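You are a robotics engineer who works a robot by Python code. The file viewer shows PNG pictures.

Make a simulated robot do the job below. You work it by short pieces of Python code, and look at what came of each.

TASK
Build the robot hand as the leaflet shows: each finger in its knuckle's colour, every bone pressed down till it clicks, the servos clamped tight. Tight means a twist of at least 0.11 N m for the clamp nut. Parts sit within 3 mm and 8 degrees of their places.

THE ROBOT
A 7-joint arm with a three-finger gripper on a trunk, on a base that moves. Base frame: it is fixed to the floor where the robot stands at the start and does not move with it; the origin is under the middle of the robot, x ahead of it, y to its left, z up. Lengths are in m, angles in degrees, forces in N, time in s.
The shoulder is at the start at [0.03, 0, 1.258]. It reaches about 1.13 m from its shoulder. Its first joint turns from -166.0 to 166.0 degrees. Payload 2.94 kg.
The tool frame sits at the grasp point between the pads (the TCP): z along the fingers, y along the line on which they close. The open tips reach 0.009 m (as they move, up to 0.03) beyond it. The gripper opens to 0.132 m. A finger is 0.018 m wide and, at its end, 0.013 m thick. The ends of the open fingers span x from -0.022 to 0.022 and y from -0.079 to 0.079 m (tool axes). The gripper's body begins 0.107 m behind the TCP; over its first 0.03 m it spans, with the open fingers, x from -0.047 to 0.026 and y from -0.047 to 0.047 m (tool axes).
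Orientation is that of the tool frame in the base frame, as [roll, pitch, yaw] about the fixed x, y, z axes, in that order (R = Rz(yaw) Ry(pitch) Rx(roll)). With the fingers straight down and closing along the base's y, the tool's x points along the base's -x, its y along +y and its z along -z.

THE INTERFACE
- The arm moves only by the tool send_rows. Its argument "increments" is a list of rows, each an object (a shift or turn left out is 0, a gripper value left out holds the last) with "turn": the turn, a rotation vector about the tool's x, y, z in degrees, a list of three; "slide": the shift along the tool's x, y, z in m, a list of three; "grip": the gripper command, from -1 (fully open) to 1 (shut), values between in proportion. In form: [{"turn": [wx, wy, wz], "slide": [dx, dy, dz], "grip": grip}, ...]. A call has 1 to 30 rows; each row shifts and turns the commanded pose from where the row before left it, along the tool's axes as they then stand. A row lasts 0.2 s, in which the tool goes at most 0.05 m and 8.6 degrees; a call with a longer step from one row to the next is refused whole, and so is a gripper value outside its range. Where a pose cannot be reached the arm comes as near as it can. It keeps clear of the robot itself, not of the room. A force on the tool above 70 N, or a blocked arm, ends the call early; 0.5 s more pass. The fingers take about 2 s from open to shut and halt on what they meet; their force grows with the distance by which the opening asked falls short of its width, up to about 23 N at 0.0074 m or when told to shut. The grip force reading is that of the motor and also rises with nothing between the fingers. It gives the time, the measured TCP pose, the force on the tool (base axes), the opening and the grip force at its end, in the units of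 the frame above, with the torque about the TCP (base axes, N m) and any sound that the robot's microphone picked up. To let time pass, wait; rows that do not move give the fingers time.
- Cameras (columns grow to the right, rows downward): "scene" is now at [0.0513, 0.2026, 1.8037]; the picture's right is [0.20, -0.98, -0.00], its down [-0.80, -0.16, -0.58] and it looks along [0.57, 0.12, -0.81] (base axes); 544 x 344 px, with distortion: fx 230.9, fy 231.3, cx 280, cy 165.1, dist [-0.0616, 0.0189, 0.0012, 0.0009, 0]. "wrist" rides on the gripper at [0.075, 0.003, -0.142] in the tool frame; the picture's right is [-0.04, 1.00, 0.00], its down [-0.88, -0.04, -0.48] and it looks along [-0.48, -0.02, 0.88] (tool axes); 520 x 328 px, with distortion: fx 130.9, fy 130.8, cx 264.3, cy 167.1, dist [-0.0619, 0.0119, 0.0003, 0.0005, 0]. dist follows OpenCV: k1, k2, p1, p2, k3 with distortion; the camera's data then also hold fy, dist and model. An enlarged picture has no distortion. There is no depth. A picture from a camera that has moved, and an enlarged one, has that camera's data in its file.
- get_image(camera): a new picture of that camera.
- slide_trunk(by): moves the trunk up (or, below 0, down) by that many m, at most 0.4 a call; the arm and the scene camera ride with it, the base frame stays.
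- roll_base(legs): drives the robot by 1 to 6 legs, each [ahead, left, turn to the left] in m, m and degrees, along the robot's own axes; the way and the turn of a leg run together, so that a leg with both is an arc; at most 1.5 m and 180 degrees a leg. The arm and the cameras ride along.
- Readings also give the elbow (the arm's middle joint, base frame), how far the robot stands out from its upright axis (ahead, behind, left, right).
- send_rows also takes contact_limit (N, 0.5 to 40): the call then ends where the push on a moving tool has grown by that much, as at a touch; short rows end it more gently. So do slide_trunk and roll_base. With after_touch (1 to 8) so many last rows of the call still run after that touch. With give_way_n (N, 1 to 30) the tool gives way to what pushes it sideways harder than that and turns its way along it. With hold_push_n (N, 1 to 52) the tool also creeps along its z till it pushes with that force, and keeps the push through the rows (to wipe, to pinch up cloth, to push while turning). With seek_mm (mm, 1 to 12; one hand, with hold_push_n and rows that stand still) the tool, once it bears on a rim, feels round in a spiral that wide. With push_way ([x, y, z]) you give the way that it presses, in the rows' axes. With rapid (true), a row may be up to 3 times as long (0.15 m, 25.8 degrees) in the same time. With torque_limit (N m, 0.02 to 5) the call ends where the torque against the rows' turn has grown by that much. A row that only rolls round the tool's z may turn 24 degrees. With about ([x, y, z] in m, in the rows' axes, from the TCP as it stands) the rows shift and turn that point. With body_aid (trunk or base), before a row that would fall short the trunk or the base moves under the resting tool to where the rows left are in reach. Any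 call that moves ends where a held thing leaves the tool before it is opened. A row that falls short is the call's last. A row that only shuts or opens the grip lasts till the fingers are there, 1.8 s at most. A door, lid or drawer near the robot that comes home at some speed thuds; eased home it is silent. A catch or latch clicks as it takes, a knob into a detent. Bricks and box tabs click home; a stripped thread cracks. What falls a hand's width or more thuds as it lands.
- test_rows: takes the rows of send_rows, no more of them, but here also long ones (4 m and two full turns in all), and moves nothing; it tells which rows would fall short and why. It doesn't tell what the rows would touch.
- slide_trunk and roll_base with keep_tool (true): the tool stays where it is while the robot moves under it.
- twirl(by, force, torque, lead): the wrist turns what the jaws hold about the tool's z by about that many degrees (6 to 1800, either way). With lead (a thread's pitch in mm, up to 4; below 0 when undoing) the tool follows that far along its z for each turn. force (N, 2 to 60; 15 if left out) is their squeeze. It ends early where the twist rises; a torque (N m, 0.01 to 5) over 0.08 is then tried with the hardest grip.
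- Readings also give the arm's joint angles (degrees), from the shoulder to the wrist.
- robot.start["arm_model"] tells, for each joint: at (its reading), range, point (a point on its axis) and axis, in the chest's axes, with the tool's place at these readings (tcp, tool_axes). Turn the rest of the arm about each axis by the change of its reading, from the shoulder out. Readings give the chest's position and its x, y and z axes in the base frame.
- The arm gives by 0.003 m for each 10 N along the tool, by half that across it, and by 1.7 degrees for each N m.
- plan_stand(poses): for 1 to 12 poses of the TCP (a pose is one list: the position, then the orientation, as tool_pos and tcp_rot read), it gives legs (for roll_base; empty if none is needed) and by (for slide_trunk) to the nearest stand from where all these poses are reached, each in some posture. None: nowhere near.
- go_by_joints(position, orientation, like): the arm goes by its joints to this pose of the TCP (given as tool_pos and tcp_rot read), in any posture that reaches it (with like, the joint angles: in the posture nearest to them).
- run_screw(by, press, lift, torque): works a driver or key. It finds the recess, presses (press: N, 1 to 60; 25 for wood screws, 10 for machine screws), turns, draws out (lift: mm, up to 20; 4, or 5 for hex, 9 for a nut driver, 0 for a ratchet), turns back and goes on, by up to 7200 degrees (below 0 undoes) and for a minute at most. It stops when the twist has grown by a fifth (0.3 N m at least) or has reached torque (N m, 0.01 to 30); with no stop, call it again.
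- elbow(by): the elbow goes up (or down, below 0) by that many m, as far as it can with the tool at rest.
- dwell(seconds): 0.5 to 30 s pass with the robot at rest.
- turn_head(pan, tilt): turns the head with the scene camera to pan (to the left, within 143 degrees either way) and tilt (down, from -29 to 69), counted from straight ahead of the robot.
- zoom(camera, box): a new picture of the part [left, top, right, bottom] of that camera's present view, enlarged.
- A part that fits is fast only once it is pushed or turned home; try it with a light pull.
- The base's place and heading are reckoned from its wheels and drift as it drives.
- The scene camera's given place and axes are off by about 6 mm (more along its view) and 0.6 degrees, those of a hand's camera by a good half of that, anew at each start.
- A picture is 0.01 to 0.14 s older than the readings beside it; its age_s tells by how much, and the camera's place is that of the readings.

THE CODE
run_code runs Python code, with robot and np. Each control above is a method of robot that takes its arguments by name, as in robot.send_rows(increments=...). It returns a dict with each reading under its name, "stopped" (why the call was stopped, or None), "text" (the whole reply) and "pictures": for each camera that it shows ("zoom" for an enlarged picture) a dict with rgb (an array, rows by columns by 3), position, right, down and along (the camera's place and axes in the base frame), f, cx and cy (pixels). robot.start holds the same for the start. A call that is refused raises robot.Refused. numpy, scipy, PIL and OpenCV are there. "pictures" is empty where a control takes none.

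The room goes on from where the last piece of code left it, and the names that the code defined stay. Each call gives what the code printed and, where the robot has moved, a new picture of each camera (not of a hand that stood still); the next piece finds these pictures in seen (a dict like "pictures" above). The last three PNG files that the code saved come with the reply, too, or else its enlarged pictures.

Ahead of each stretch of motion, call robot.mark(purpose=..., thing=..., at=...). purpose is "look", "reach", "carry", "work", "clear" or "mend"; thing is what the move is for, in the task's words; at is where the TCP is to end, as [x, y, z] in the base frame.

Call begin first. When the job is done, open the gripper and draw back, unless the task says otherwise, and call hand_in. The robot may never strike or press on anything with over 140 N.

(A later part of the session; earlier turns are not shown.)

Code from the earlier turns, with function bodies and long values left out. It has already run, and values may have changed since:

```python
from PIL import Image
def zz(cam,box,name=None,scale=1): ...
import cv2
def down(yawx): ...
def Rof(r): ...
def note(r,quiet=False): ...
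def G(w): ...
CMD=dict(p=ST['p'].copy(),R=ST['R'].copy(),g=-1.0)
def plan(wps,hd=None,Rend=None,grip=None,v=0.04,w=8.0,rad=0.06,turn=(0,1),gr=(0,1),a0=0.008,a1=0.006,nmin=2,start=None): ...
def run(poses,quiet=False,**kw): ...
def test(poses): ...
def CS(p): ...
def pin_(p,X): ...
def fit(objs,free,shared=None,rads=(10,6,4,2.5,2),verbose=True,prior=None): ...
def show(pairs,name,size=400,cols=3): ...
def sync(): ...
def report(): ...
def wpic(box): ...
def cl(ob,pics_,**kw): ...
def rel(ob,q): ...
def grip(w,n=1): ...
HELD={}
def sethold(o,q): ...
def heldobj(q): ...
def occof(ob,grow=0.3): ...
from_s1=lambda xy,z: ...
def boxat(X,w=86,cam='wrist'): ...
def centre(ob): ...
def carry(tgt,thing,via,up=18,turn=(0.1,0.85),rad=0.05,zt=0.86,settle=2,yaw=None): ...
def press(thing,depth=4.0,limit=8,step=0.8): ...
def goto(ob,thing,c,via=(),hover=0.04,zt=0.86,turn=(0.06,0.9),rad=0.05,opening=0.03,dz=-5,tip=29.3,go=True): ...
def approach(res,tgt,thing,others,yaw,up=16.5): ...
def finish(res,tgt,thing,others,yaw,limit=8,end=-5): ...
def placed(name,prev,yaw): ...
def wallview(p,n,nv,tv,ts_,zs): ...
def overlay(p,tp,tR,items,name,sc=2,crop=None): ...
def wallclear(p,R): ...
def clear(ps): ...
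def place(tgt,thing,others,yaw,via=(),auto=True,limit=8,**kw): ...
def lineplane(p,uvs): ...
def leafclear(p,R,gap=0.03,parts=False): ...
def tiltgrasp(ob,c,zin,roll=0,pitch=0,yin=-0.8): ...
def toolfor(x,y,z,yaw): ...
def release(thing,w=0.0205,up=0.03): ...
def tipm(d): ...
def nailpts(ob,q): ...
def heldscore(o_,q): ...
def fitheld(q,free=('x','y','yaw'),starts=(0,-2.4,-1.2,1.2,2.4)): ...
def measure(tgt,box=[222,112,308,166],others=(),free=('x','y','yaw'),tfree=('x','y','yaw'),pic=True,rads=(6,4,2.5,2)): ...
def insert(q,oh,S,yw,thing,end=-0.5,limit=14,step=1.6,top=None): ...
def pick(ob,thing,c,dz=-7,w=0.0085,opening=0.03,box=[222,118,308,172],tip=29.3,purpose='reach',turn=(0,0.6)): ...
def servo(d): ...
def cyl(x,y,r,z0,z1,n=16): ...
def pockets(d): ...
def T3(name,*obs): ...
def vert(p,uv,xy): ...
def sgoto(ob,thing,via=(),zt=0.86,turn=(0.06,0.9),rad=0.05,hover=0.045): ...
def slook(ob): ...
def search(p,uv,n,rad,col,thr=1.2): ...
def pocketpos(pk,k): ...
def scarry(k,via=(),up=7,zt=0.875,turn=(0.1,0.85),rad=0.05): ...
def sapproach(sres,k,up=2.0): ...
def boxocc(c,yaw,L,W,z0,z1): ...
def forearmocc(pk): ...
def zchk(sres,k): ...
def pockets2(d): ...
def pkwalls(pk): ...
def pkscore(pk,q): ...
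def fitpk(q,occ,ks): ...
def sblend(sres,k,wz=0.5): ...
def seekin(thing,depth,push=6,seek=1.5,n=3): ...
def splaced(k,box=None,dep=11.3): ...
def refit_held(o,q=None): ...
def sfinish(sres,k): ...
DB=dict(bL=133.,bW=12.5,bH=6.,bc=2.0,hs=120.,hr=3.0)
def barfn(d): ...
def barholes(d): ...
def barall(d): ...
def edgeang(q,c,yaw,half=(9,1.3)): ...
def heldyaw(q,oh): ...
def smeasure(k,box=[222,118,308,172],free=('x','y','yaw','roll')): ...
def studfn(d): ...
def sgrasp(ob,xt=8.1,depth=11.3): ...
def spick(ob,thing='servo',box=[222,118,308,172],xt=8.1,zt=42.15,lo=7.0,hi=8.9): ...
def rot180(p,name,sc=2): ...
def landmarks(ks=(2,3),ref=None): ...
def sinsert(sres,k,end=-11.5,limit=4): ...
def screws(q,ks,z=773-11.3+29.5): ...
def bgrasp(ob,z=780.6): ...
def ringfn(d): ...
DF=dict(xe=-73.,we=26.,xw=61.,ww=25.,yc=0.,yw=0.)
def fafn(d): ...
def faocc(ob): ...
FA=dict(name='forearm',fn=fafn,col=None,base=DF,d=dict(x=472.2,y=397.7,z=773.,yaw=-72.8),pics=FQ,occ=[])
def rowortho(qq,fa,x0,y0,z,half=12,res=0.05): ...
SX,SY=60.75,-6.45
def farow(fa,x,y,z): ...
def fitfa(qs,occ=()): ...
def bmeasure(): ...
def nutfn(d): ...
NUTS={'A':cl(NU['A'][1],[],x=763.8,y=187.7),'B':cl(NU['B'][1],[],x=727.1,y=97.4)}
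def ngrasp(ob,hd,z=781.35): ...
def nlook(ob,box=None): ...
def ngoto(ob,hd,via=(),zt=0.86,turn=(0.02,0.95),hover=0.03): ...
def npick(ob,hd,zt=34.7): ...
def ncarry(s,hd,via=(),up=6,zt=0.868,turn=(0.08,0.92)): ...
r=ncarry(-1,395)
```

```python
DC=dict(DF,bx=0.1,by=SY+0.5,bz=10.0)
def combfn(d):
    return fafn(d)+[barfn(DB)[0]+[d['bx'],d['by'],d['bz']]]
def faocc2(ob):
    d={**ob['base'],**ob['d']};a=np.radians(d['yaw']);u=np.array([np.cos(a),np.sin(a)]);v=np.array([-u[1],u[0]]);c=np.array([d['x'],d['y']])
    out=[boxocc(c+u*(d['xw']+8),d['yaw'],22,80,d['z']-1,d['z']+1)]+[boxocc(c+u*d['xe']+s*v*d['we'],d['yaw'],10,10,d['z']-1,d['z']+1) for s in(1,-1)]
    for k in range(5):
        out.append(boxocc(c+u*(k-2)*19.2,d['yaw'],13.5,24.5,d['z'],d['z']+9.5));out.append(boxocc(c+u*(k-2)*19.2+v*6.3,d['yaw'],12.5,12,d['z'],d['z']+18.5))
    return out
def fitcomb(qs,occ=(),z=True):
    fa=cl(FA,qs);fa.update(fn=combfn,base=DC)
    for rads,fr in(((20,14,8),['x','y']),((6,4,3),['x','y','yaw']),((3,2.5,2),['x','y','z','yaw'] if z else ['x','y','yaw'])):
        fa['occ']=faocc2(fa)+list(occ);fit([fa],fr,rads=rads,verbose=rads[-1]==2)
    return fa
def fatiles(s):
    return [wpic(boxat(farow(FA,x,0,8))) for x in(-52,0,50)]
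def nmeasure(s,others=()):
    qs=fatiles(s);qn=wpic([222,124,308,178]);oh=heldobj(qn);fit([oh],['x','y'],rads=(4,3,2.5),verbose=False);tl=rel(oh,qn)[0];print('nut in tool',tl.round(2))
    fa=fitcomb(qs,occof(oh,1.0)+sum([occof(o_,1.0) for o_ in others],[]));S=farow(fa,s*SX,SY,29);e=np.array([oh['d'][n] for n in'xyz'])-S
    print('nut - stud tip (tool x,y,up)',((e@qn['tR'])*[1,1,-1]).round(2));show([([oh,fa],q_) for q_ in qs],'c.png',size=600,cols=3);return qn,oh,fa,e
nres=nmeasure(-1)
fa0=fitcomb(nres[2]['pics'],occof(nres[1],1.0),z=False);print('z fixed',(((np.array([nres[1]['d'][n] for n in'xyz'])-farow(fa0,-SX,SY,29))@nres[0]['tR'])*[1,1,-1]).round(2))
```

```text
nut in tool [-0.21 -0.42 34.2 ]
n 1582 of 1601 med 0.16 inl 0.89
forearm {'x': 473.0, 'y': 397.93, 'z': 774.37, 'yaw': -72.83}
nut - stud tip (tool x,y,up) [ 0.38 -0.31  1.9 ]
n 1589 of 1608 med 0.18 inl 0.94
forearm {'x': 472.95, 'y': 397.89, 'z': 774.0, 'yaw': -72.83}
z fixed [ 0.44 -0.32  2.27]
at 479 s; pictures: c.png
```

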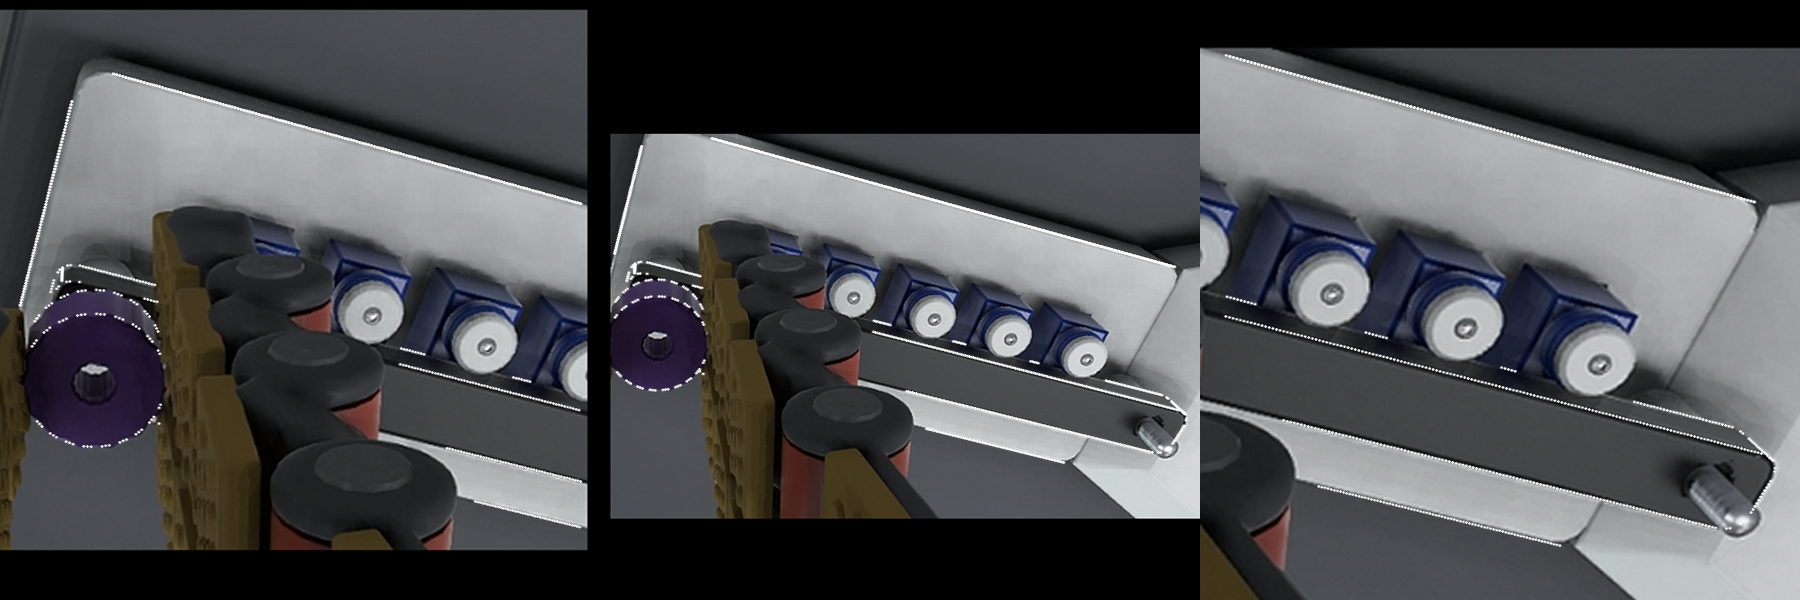

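```python
fa=nres[2];qq=wpic(boxat(farow(fa,SX,SY,24),w=30));print(qq['f'],qq['rgb'].shape)
ax=farow(fa,SX,SY,0);c=qq['position']*1000-ax;w_=np.array([-c[1],c[0],0]);w_/=np.linalg.norm(w_);n_=np.array([c[0],c[1],0]);n_/=np.linalg.norm(n_)
zs=np.arange(32,14,-0.03);ts=np.arange(-4,4,0.03)
X=ax+zs[:,None,None]*np.array([0,0,1.])+ts[None,:,None]*w_+np.sqrt(np.maximum(2.5**2-ts**2,0))[None,:,None]*n_
uv=pin_(qq,X.reshape(-1,3)).reshape(len(zs),len(ts),2).astype(np.float32);im=cv2.remap(qq['rgb'].astype(np.uint8),uv[...,0],uv[...,1],cv2.INTER_CUBIC)
pr=im[:,np.abs(ts)<1.5].astype(float).mean((1,2));m=(zs<26)&(zs>18.5);x=pr[m]-np.polyval(np.polyfit(zs[m],pr[m],3),zs[m])
print([(round(p_,2),round(float(abs((x*np.exp(2j*np.pi*zs[m]/p_)).mean())),2)) for p_ in np.arange(0.6,2.2,0.1)])
for z_ in range(15,32):im[int((32-z_)/0.03),:15]=(255,0,0)
big_=cv2.resize(qq['rgb'].astype(np.uint8),None,fx=1.8,fy=1.8,interpolation=cv2.INTER_CUBIC);H=max(im.shape[0],big_.shape[0])
pad=lambda a:np.vstack([a,np.zeros((H-a.shape[0],a.shape[1],3),np.uint8)]);Image.fromarray(np.hstack([pad(im),pad(big_)])).save('a.png')
```

```text
1713.8 (327, 520, 3)
[(np.float64(0.6), 0.14), (np.float64(0.7), 0.33), (np.float64(0.8), 0.7), (np.float64(0.9), 0.64), (np.float64(1.0), 0.78), (np.float64(1.1), 0.65), (np.float64(1.2), 0.87), (np.float64(1.3), 0.82), (np.float64(1.4), 1.41), (np.float64(1.5), 1.45), (np.float64(1.6), 1.45), (np.float64(1.7), 1.6), (np.float64(1.8), 1.54), (np.float64(1.9), 1.19), (np.float64(2.0), 0.79), (np.float64(2.1), 0.74)]
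at 479 s; pictures: a.png
```

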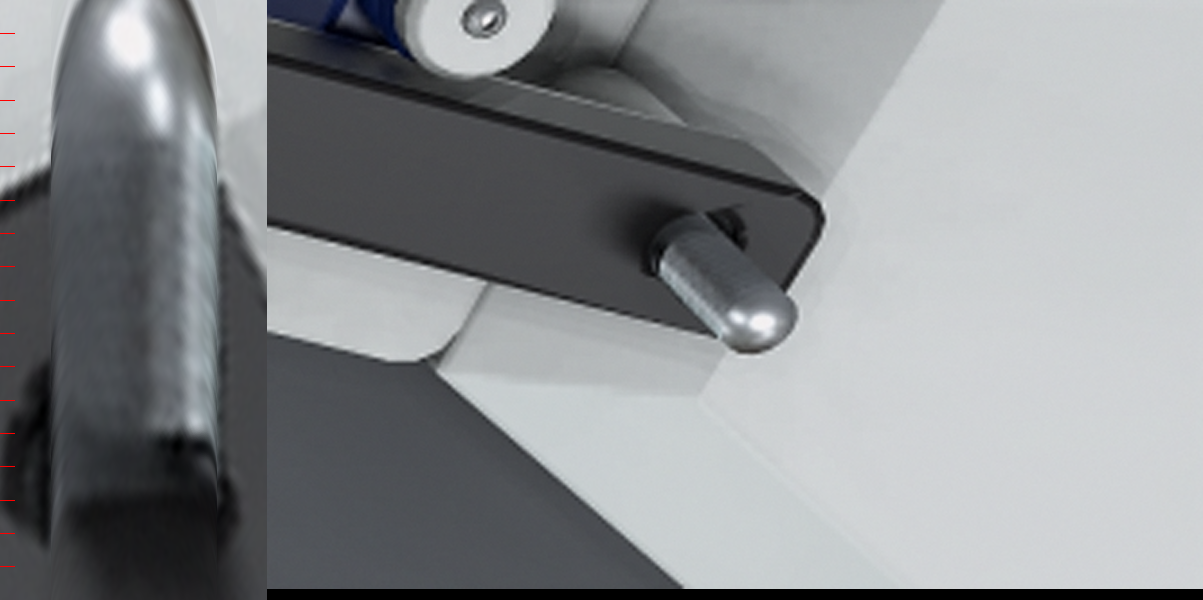

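```python
qn,oh,fa,e=nres;p0,R0=qn['tp'],qn['tR'];CMD.update(p=p0.copy(),R=R0.copy());z0=r['tool_pos'][2]
p1=p0-np.r_[e[:2]*0.5,0]*0.001
ps=[(p1-[0,0,0.0012*j],R0,CMD['g']) for j in range(1,11)]
robot.mark(purpose='carry',thing='clamp nut',at=[float(x) for x in p1-[0,0,0.005]])
r=run(ps,contact_limit=3);print('went down',(z0-r['tool_pos'][2])*1000)
nres=nmeasure(-1)
p=zz('wrist',[244,138,287,165],'a.png',2)
```

```text
clock: 480.4 | tool_pos: [0.4493, 0.4553, 0.8375] | tcp_rot: [179.9, 0.1, 34.6] | contact_force: [-0.8, 0.2, -0.2] | torque: [0.0, 0.0, -0.01] | finger_gap: 0.0191 | grasp_force: 22.9 | joint angles: [-65.2, 49.6, 10.5, 97.3, -0.1, 22.3, -149.3] | joints allow a turn about the tool's z of: [320.0, -20.0] | chest position: [0.1754, -0.0716, 1.2548] | stopped in row 6: the force on the tool changed by as much as was asked; the commanded pose now lies on the row's line, as far along as the tool got
STOPPED stopped in row 6: the force on the tool changed by as much as was asked; the commanded pose now lies on the row's line, as far along as the tool got
went down 2.5999999999999357
nut in tool [-0.19 -0.41 34.2 ]
n 1663 of 1688 med 0.19 inl 0.91
forearm {'x': 473.01, 'y': 398.21, 'z': 775.15, 'yaw': -72.86}
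nut - stud tip (tool x,y,up) [ 1.44  0.5  -0.83]
at 480 s; pictures: scene, wrist, c.png, a.png
```

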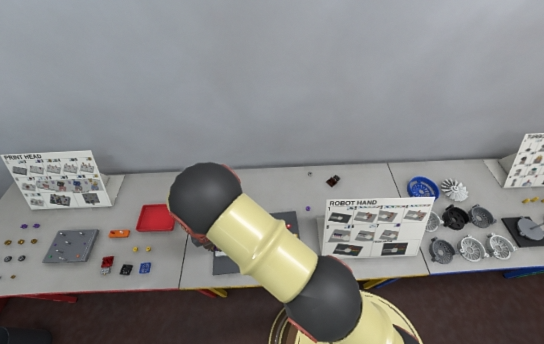

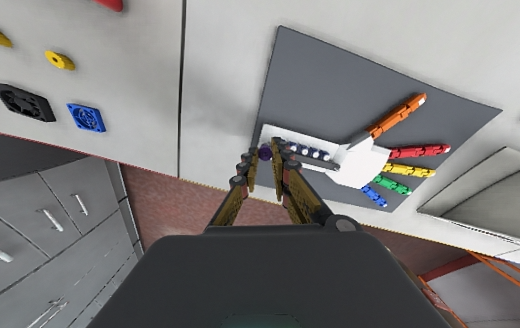

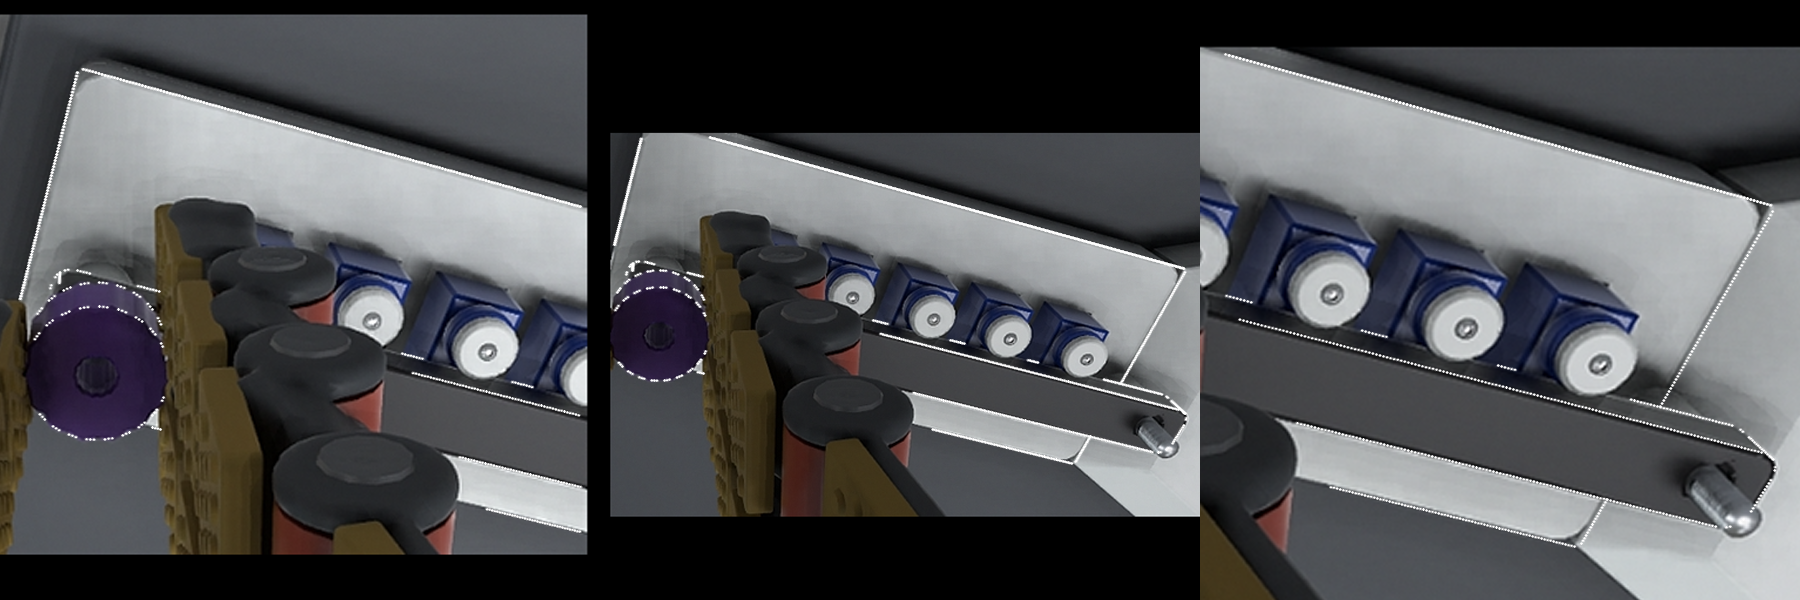

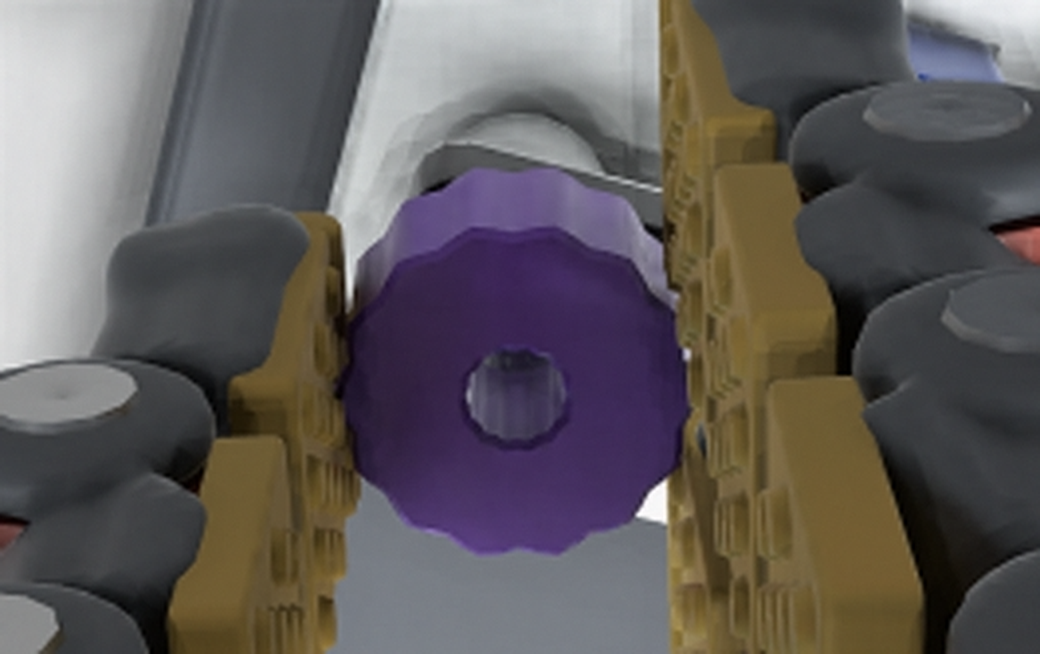

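```python
qn,oh,fa,e=nres;p0,R0=qn['tp'],qn['tR'];CMD.update(p=p0.copy(),R=R0.copy());z0=r['tool_pos'][2]
p1=p0-np.r_[e[:2],0]*0.001
ps=[(p1,R0,CMD['g'])]+[(p1-[0,0,0.001*j],R0,CMD['g']) for j in range(1,10)]
robot.mark(purpose='carry',thing='clamp nut',at=[float(x) for x in p1-[0,0,0.003]])
r=run(ps,contact_limit=3);print('went down',(z0-r['tool_pos'][2])*1000)
nres=nmeasure(-1)
p=zz('wrist',[244,138,287,165],'a.png',2)
```

```text
clock: 482.8 | tool_pos: [0.4476, 0.4545, 0.8306] | tcp_rot: [179.9, 0.1, 34.6] | contact_force: [-0.8, -0.2, 0.1] | torque: [-0.01, 0.0, -0.03] | finger_gap: 0.0191 | grasp_force: 22.8 | joint angles: [-65.3, 50.1, 10.9, 97.1, 0.0, 21.7, -149.3] | joints allow a turn about the tool's z of: [320.0, -20.0] | chest position: [0.1752, -0.0716, 1.2548] | stopped in row 9: the force on the tool changed by as much as was asked; the commanded pose now lies on the row's line, as far along as the tool got
STOPPED stopped in row 9: the force on the tool changed by as much as was asked; the commanded pose now lies on the row's line, as far along as the tool got
went down 6.900000000000017
nut in tool [-0.21 -0.37 34.2 ]
n 1615 of 1638 med 0.19 inl 0.93
forearm {'x': 472.12, 'y': 398.36, 'z': 775.6, 'yaw': -72.79}
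nut - stud tip (tool x,y,up) [-0.54  0.76 -7.85]
at 483 s; pictures: scene, wrist, c.png, a.png
```

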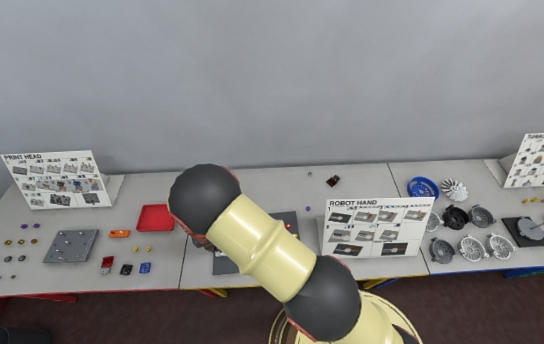

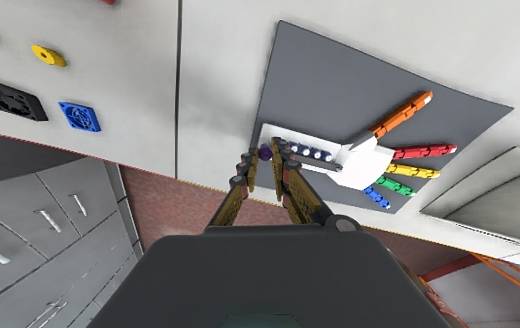

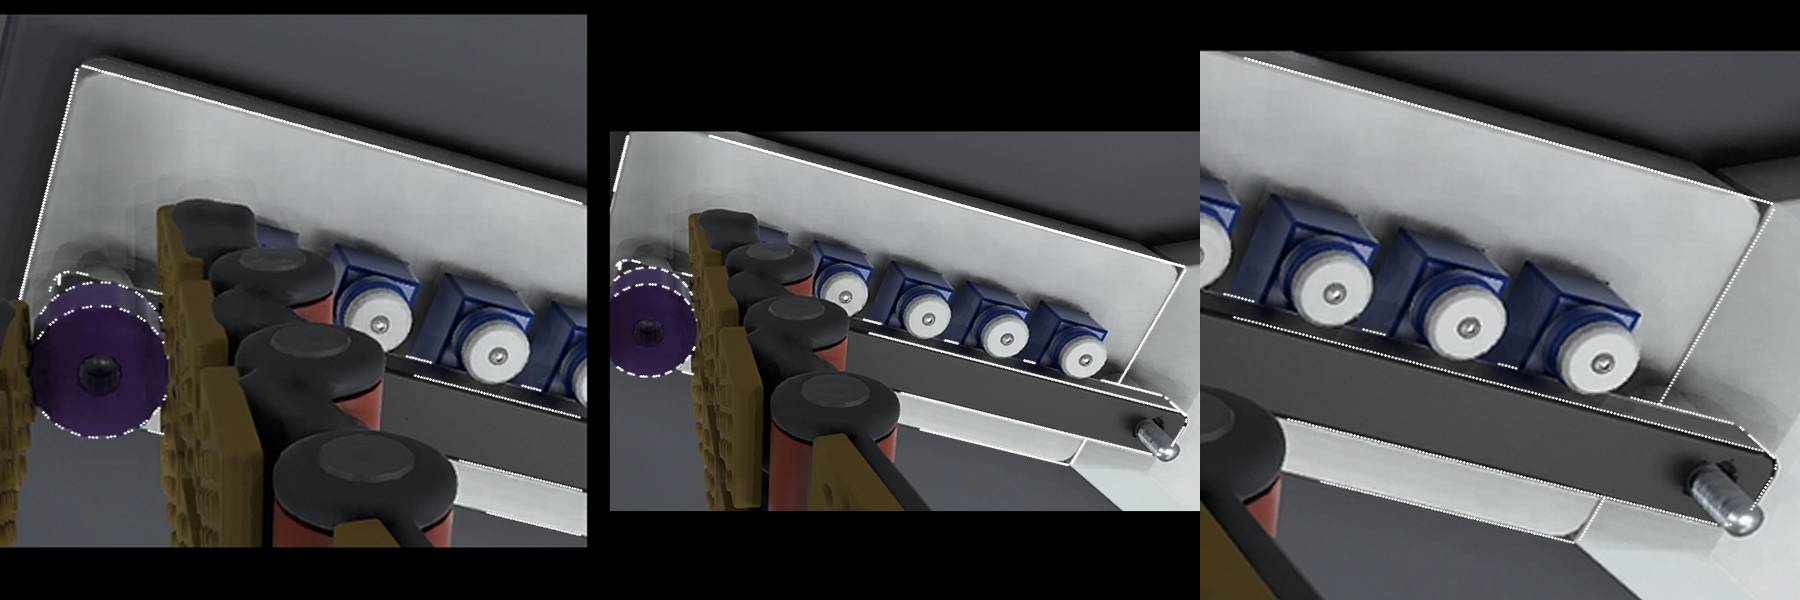

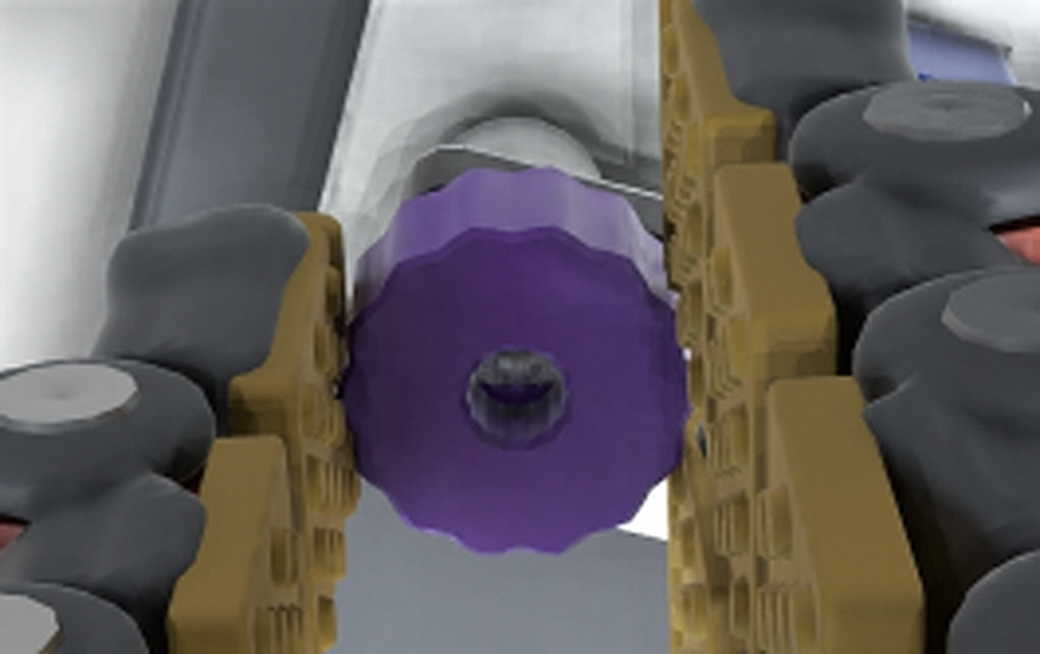

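```python
def nstart(n=13,push=3,tl=0.1,step=23.5):
    p0,R0=sync();robot.mark(purpose='work',thing='clamp nut',at=[float(x) for x in p0-[0,0,0.001]])
    rows=[dict(turn=[0,0,12.])]+[dict(turn=[0,0,step])]*(n-1)+[dict(turn=[0,0,12.])]
    r=note(robot.send_rows(increments=rows,hold_push_n=push,torque_limit=tl,about=[-0.0001,-0.0004,0.030]));sync();return r
print(robot.test_rows(increments=[dict(turn=[0,0,12.])]+[dict(turn=[0,0,23.5])]*12+[dict(turn=[0,0,12.])])['text'])
r=nstart()
nres=nmeasure(-1)
p=zz('wrist',[244,138,287,165],'a.png',2)
```

```text
every row is in reach
clock: 486.9 | tool_pos: [0.4473, 0.4543, 0.8283] | tcp_rot: [179.7, 0.6, 89.0] | contact_force: [-0.8, -5.1, 4.3] | torque: [-0.08, -0.04, 0.01] | finger_gap: 0.0191 | grasp_force: 22.8 | joint angles: [-65.5, 47.0, 17.7, 92.4, -1.3, 23.0, 157.7] | joints allow a turn about the tool's z of: [10.0, -330.0] | chest position: [0.175, -0.0733, 1.2544]
nut in tool [-0.27 -0.24 34.2 ]
n 521 of 587 med 0.04 inl 0.98
forearm {'x': 470.99, 'y': 401.18, 'z': 775.23, 'yaw': -72.74}
nut - stud tip (tool x,y,up) [-4.44  1.65 -8.12]
at 487 s; pictures: scene, wrist, c.png, a.png
```

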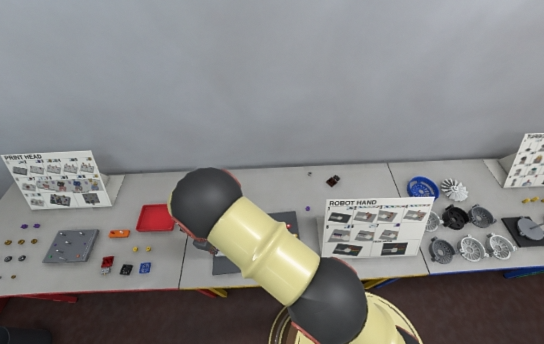

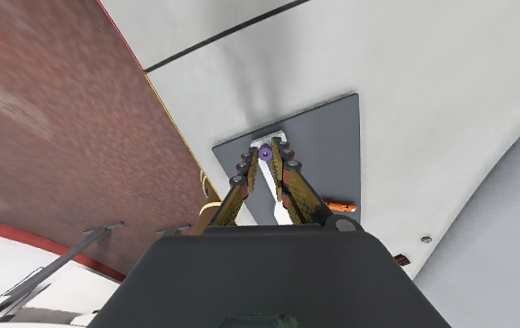

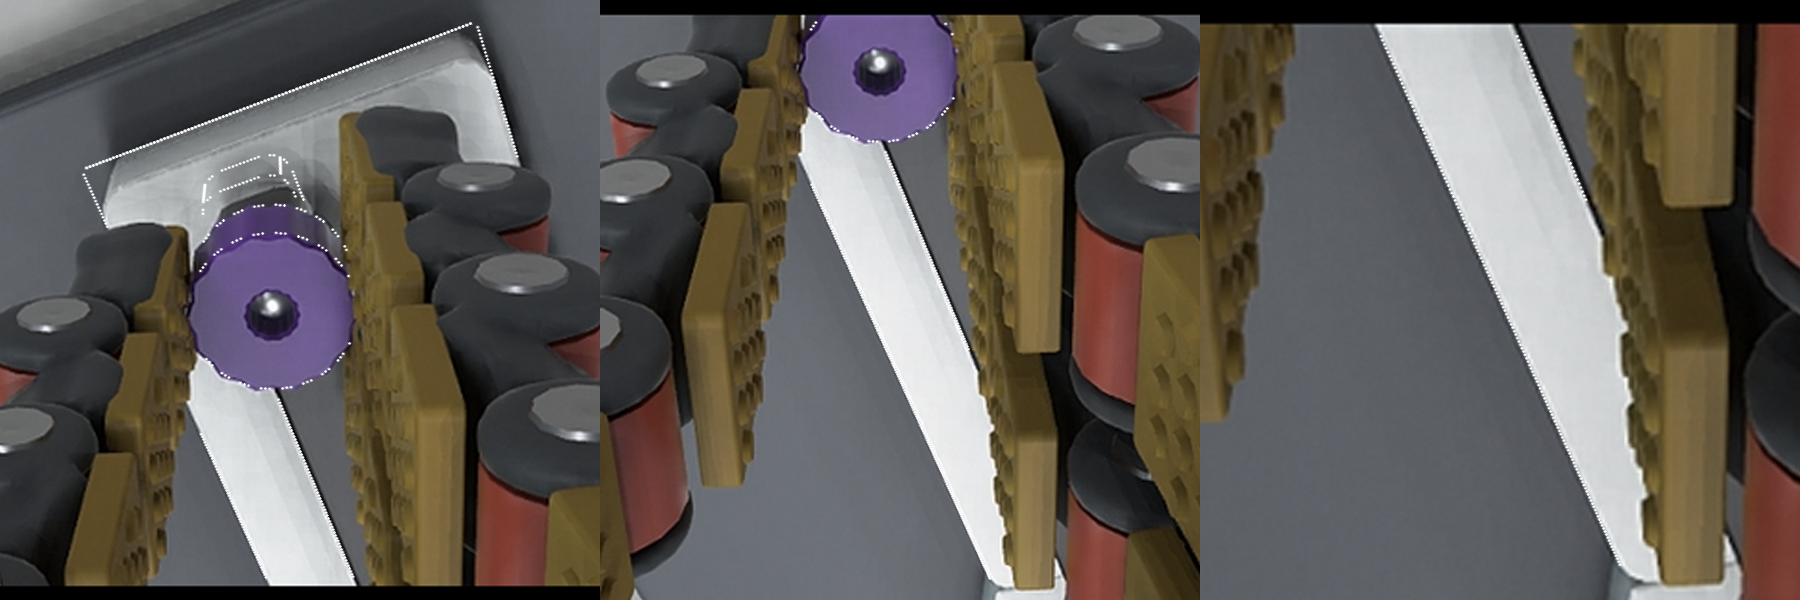

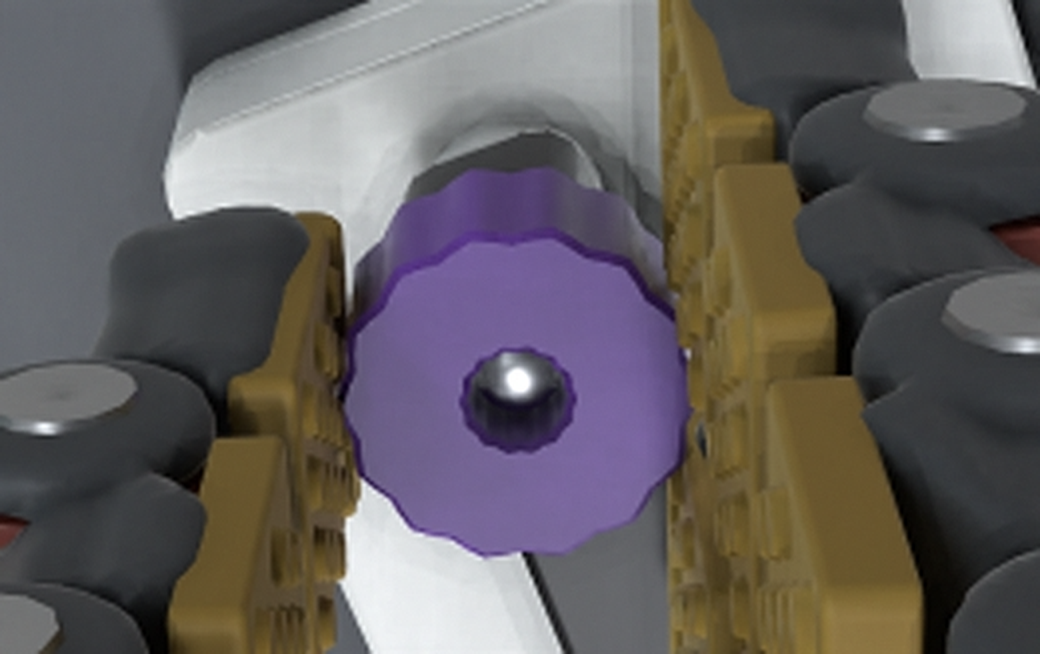

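```python
def nheight(s,show_='c.png',others=()):
    """nut height over the bar, from the nut lying on the stud's axis"""
    qn=wpic([232,130,298,171]);oh=heldobj(qn);fit([oh],['x','y'],rads=(8,5,3,2.5),verbose=False);tl=rel(oh,qn)[0]
    qs=fatiles(s);fa=cl(FA,qs);fa.update(fn=combfn,base=DC)
    S=farow(fa,s*SX,SY,0);fa['d']['x']+=oh['d']['x']-S[0];fa['d']['y']+=oh['d']['y']-S[1]
    def occ(fa):
        d=fa['d'];a=np.radians(d['yaw']);u=np.array([np.cos(a),np.sin(a)]);return faocc2(fa)+[boxocc(np.array([d['x'],d['y']])+u*DF['xe'],d['yaw'],3,70,d['z']-1,d['z']+1)]+occof(oh,1.0)+sum([occof(o_,1.0) for o_ in others],[])
    for rads,fr in(((6,4),['x','y']),((4,3,2),['x','y','yaw'])):fa['occ']=occ(fa);fit([fa],fr,rads=rads,verbose=rads[-1]==2)
    S=farow(fa,s*SX,SY,18.05);X=np.array([oh['d'][n] for n in'xyz']);c=qn['position']*1000
    # slide the nut along its viewing ray till it lies nearest the stud's axis
    top=X+[0,0,7];dv=top-c;t=((S-c)[:2]@dv[:2])/(dv[:2]@dv[:2]);X2=c+dv*t-[0,0,7]
    print('nut in tool',tl.round(2),'| nut - seat',(((X-S)@qn['tR'])*[1,1,-1]).round(2),'| on the axis: height over bar %.2f, aside %.2f'%(X2[2]-S[2],np.linalg.norm((X2-S)[:2])))
    show([([oh,fa],q_) for q_ in qs[:1]+[qn]] if s<0 else [([oh,fa],q_) for q_ in [qs[2],qn]],show_,size=700,cols=2);return qn,oh,fa
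nh=nheight(-1)
```

```text
n 388 of 389 med 0.11 inl 0.98
forearm {'x': 472.22, 'y': 396.31, 'z': 774.0, 'yaw': -72.81}
nut in tool [-0.95  0.06 34.21] | nut - seat [-0.44  0.61  4.11] | on the axis: height over bar 4.98, aside 0.60
at 487 s; pictures: c.png
```

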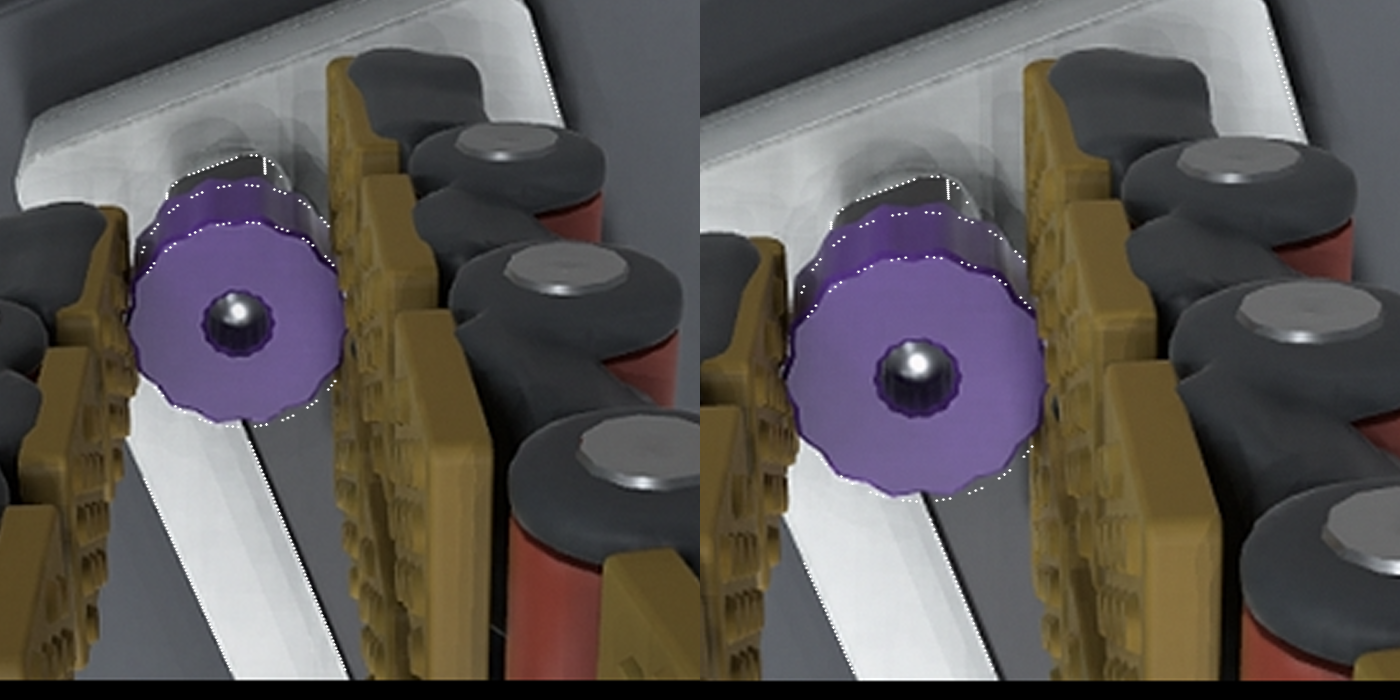

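```python
def unload(r,up=0.0):
    F=np.array(r['contact_force'],float);d=F*np.array([0.00014,0.00014,0.0003])+[0,0,up];R=Rof(r)
    r=note(robot.send_rows(increments=[dict(slide=[float(x) for x in R.T@d])]),quiet=True);print('after easing',r['contact_force'],r['tool_pos']);return r
p0,_=sync();robot.mark(purpose='work',thing='clamp nut',at=[float(x) for x in p0-[0,0,0.002]])
r=unload(r)
r=robot.twirl(by=540,force=15,torque=0.16,lead=2.0);note(r,quiet=True);print(r['text'])
p=zz('wrist',[244,138,287,165],'a.png',2)
```

```text
after easing [1.4, -3.4, -0.1] [0.4473, 0.4543, 0.8283]
clock: 529.5
tool_pos: [0.4472, 0.4541, 0.8287]
tcp_rot: [-179.5, 0.0, -91.0]
contact_force: [-1.0, 0.2, 0.6]
mean force: [0.14, 0.33, -0.41]
torque: [0.01, 0.01, 0.01]
finger_gap: 0.0297
grasp_force: 0.1
joint angles: [-65.4, 40.0, 31.2, 84.2, -1.0, 24.0, -22.7]
elbow: [0.3553, 0.2586, 1.4595]
trunk travel left (down, up): [-0.319, 0.221]
robot x, y, heading: [0.1689, -0.0797, 0.1]
stands out: [0.332, 0.302, 0.596, 0.27]
chest position: [0.177, -0.0712, 1.2556]
chest axes: [[1.0, 0.0005, -0.0027], [-0.0005, 1.0, -0.0057], [0.0027, 0.0057, 1.0]]
head pan, tilt: [11.5, 54.0]
fingers rolled: 540.0
strokes: 5
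at 530 s; pictures: scene, wrist, a.png
```

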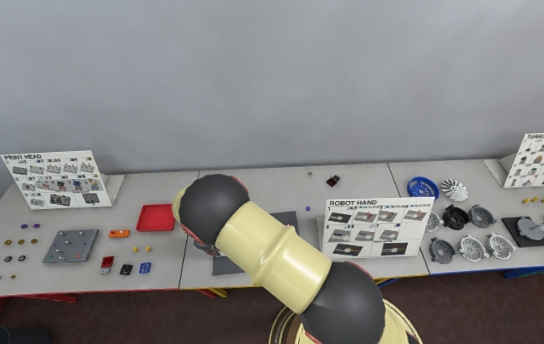

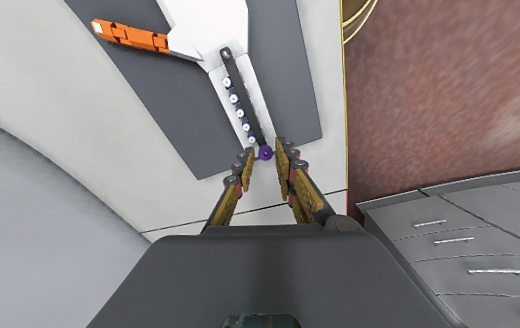

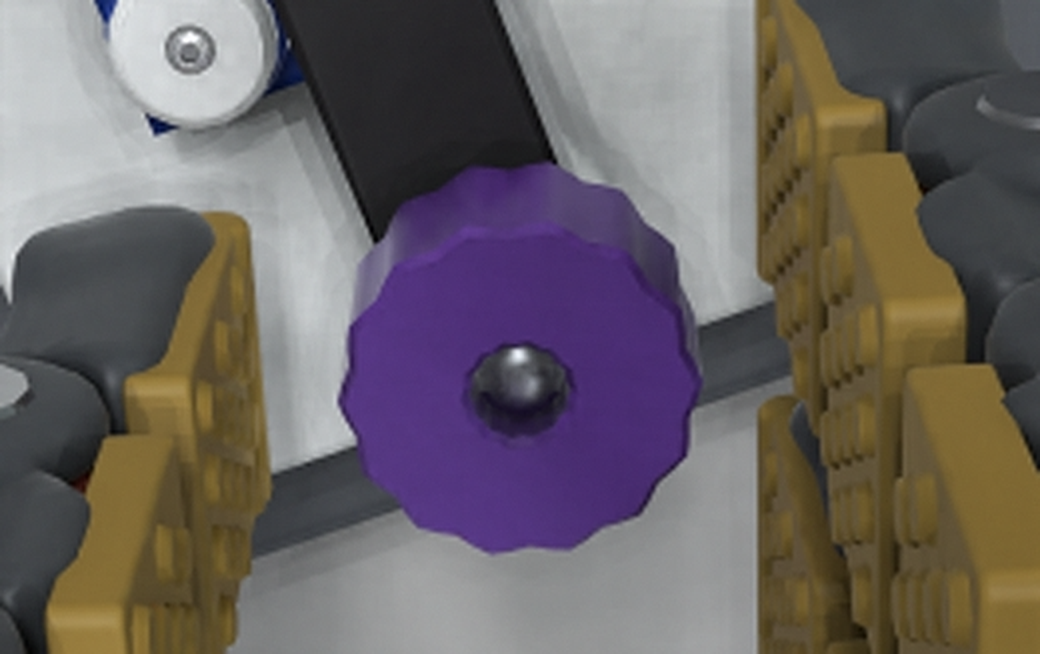

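```python
def nutfn14(d): return [cyl(0,0,d['nr'],0.25,d['nh']-0.25,14)]
def fitnut(q,X,free=('x','y','yaw')):
    c=[]
    for yw in(0,6.4,12.9,19.3):
        o=dict(name='nut',fn=nutfn14,col='purple',base=dict(nr=10.5,nh=10.05),d=dict(x=X[0],y=X[1],z=X[2],yaw=yw),pics=[q],occ=[])
        fit([o],['x','y'],rads=(12,8,5),verbose=False);fit([o],list(free),rads=(4,3,2),verbose=False);c.append((heldscore(o,q),o))
    return max(c,key=lambda t:t[0])
def nheight(s,others=(),useend=True):
    qn=wpic([232,130,298,171]);X=(qn['tp']*1000+qn['tR']@HELD['tl']);sc,oh=fitnut(qn,X);tl=rel(oh,qn)[0]
    qs=fatiles(s);fa=cl(FA,qs);fa.update(fn=combfn,base=DC)
    S=farow(fa,s*SX,SY,0);fa['d']['x']+=oh['d']['x']-S[0];fa['d']['y']+=oh['d']['y']-S[1]
    def occ(fa):
        d=fa['d'];a=np.radians(d['yaw']);u=np.array([np.cos(a),np.sin(a)]);endvis=(qn['position'][:2]*1000-[d['x'],d['y']])@u<DF['xe']
        return faocc2(fa)+([boxocc(np.array([d['x'],d['y']])+u*DF['xe'],d['yaw'],3,70,d['z']-1,d['z']+1)] if endvis else [])+occof(oh,1.0)+sum([occof(o_,1.0) for o_ in others],[])
    for rads,fr in(((6,4),['x','y']),((4,3,2),['x','y','yaw']),((2.5,2),['x','y','z','yaw'])):fa['occ']=occ(fa);fit([fa],fr,rads=rads,verbose='z' in fr)
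    S=farow(fa,s*SX,SY,18.05);X=np.array([oh['d'][n] for n in'xyz']);c=qn['position']*1000
    top=X+[0,0,7];dv=top-c;t=((S-c)[:2]@dv[:2])/(dv[:2]@dv[:2]);X2=c+dv*t-[0,0,7]
    print('nut score %.2f yaw %.1f in tool'%(sc,oh['d']['yaw']%(360/14)),tl.round(2),'| on the axis: in tool',((X2-qn['tp']*1000)@qn['tR']).round(2),'height over bar %.2f, aside %.2f'%(X2[2]-S[2],np.linalg.norm((X2-S)[:2])))
    show([([oh,fa],q_) for q_ in [qs[0 if s<0 else 2],qs[1],qn]],'c.png',size=600,cols=3);return qn,oh,fa
nh0=nh;nh=nheight(-1)
def tipview(q,X):
    R=q['tR'];s=np.arange(-5,5,0.02);Xg=X+np.array([0,0,10.05])-s[:,None,None]*R[:,0]+s[None,:,None]*R[:,1];uv=pin_(q,Xg.reshape(-1,3)).reshape(len(s),len(s),2).astype(np.float32)
    im=cv2.remap(q['rgb'].astype(np.uint8),uv[...,0],uv[...,1],cv2.INTER_CUBIC);im=np.clip((im/255.)**0.6*290,0,255).astype(np.uint8)
    for t in range(0,500,50):im[t,:10]=(255,0,0)
    return im
sc0,o0=fitnut(nh0[0],np.array([nh0[1]['d'][n] for n in'xyz']));print(rel(o0,nh0[0])[0],sc0)
Image.fromarray(np.hstack([tipview(q_,np.array([o_['d'][n] for n in'xyz'])) for q_,o_ in((nh0[0],o0),(nh[0],nh[1]))])).save('a.png')
```

```text
n 1259 of 1288 med 0.3 inl 0.82
forearm {'x': 472.0, 'y': 397.71, 'z': 776.59, 'yaw': -72.57}
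nut score 0.45 yaw 25.1 in tool [-0.08 -0.06 34.2 ] | on the axis: in tool [-0.93 -0.09 36.23] height over bar -2.67, aside 0.94
[-1.0565 -0.0731 34.212 ] 0.18393732692267442
at 530 s; pictures: c.png, a.png
```

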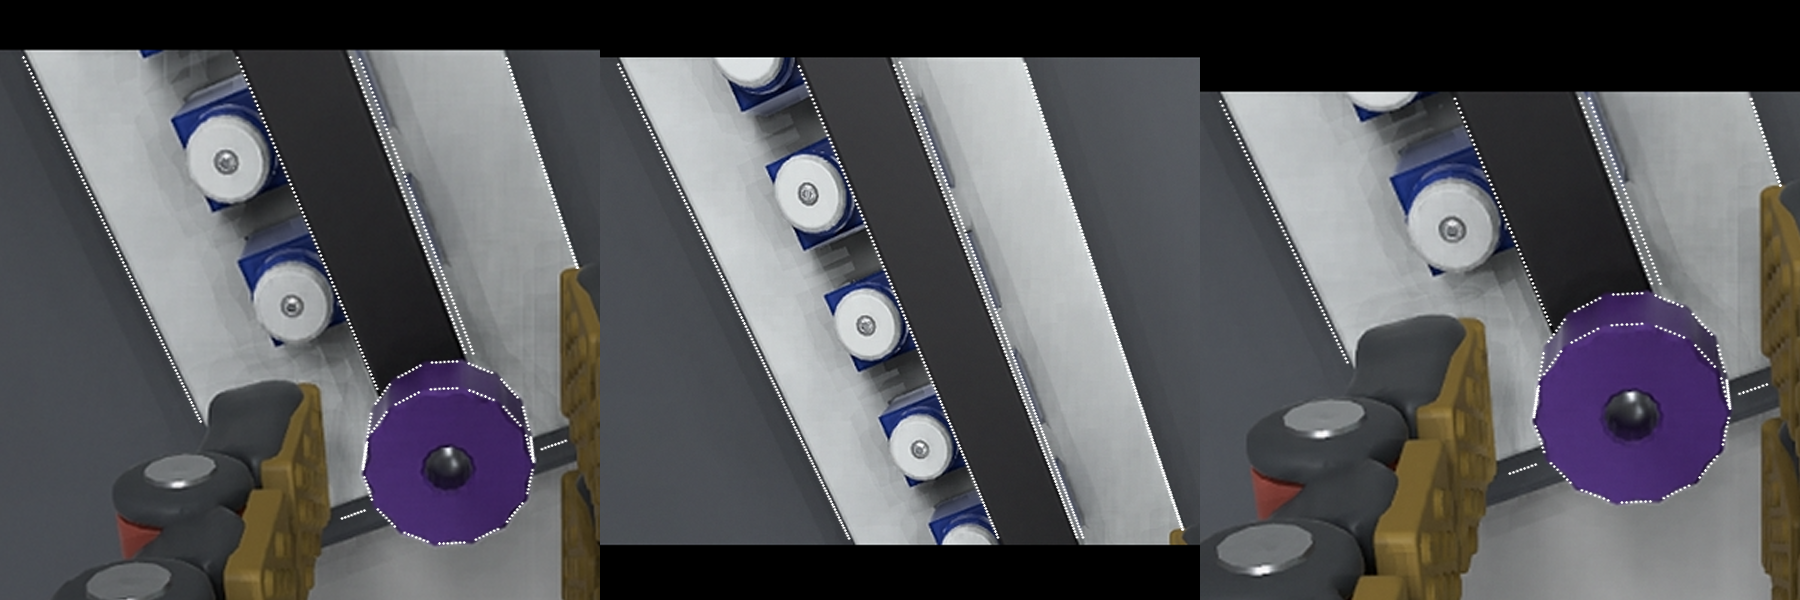

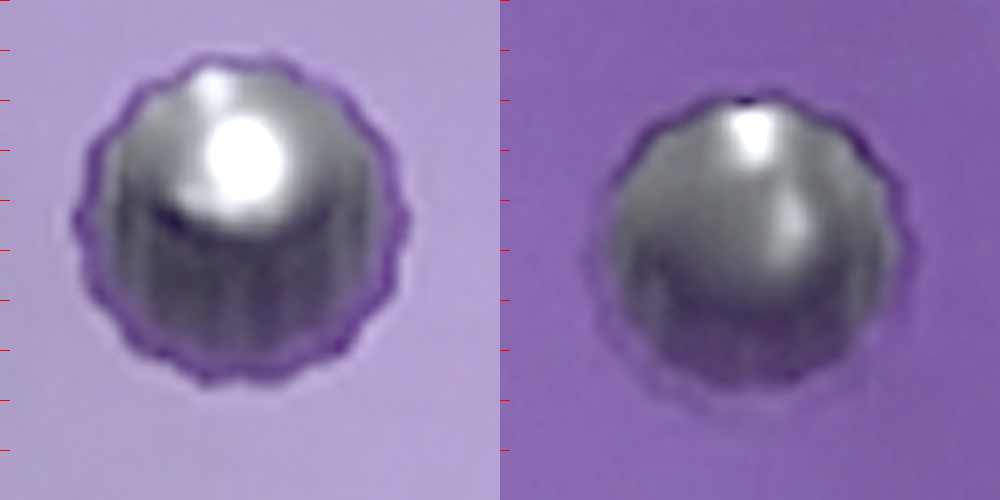

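```python
def nheight(s,others=(),tl0=None):
    qn=wpic([232,130,298,171]);X=(qn['tp']*1000+qn['tR']@(HELD['tl'] if tl0 is None else tl0));sc,oh=fitnut(qn,X);tl=rel(oh,qn)[0]
    qs=fatiles(s);c=[]
    def occ(fa):
        d=fa['d'];a=np.radians(d['yaw']);u=np.array([np.cos(a),np.sin(a)]);endvis=(qn['position'][:2]*1000-[d['x'],d['y']])@u<DF['xe']
        return faocc2(fa)+([boxocc(np.array([d['x'],d['y']])+u*DF['xe'],d['yaw'],3,70,d['z']-1,d['z']+1)] if endvis else [])+occof(oh,1.0)+sum([occof(o_,1.0) for o_ in others],[])
    for dx in(-2,-1,0,1,2):
        fa=cl(FA,qs);fa.update(fn=combfn,base=DC);S=farow(fa,s*SX+dx,SY,0);fa['d']['x']+=oh['d']['x']-S[0];fa['d']['y']+=oh['d']['y']-S[1]
        for rads,fr in(((6,4),['x','y']),((3,2),['x','y','yaw']),((2.5,2),['x','y','z','yaw'])):fa['occ']=occ(fa);fit([fa],fr,rads=rads,verbose=False)
        c.append((np.mean([pkscore(fa,q_) for q_ in qs]),fa))
    print([(round(float(a),3),round(f_['d']['y'],1),round(f_['d']['z'],1)) for a,f_ in c]);fa=max(c,key=lambda t:t[0])[1]
    S=farow(fa,s*SX,SY,18.05);X=np.array([oh['d'][n] for n in'xyz']);c=qn['position']*1000
    top=X+[0,0,7];dv=top-c;t=((S-c)[:2]@dv[:2])/(dv[:2]@dv[:2]);X2=c+dv*t-[0,0,7]
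    print('nut score %.2f yaw %.1f in tool'%(sc,oh['d']['yaw']%(360/14)),tl.round(2),'| on the axis: in tool',((X2-qn['tp']*1000)@qn['tR']).round(2),'height over bar %.2f, aside %.2f'%(X2[2]-S[2],np.linalg.norm((X2-S)[:2])),'| fingertips over bar %.2f'%(qn['tp'][2]*1000-32.8-S[2]))
    show([([oh,fa],q_) for q_ in [qs[0 if s<0 else 2],qs[1],qn]],'c.png',size=600,cols=3);return qn,oh,fa
nh=nheight(-1)
o2=cl(nh[1],[nh[0]]);fit([o2],['x','y','z','yaw'],rads=(2.5,2,2));print(rel(o2,nh[0])[0])
```

```text
[(0.643, 395.5, 777.1), (0.654, 397.7, 776.6), (0.654, 397.7, 776.6), (0.654, 397.7, 776.6), (0.641, 400.1, 777.0)]
nut score 0.47 yaw 25.3 in tool [-0.08 -0.06 34.2 ] | on the axis: in tool [-0.93 -0.09 36.23] height over bar -2.70, aside 0.94 | fingertips over bar 0.73
n 100 of 127 med 0.32 inl 0.96
nut {'x': 448.54, 'y': 453.06, 'z': 793.42, 'yaw': 27.18}
[-0.3202 -0.0653 34.7728]
at 530 s; pictures: c.png
```

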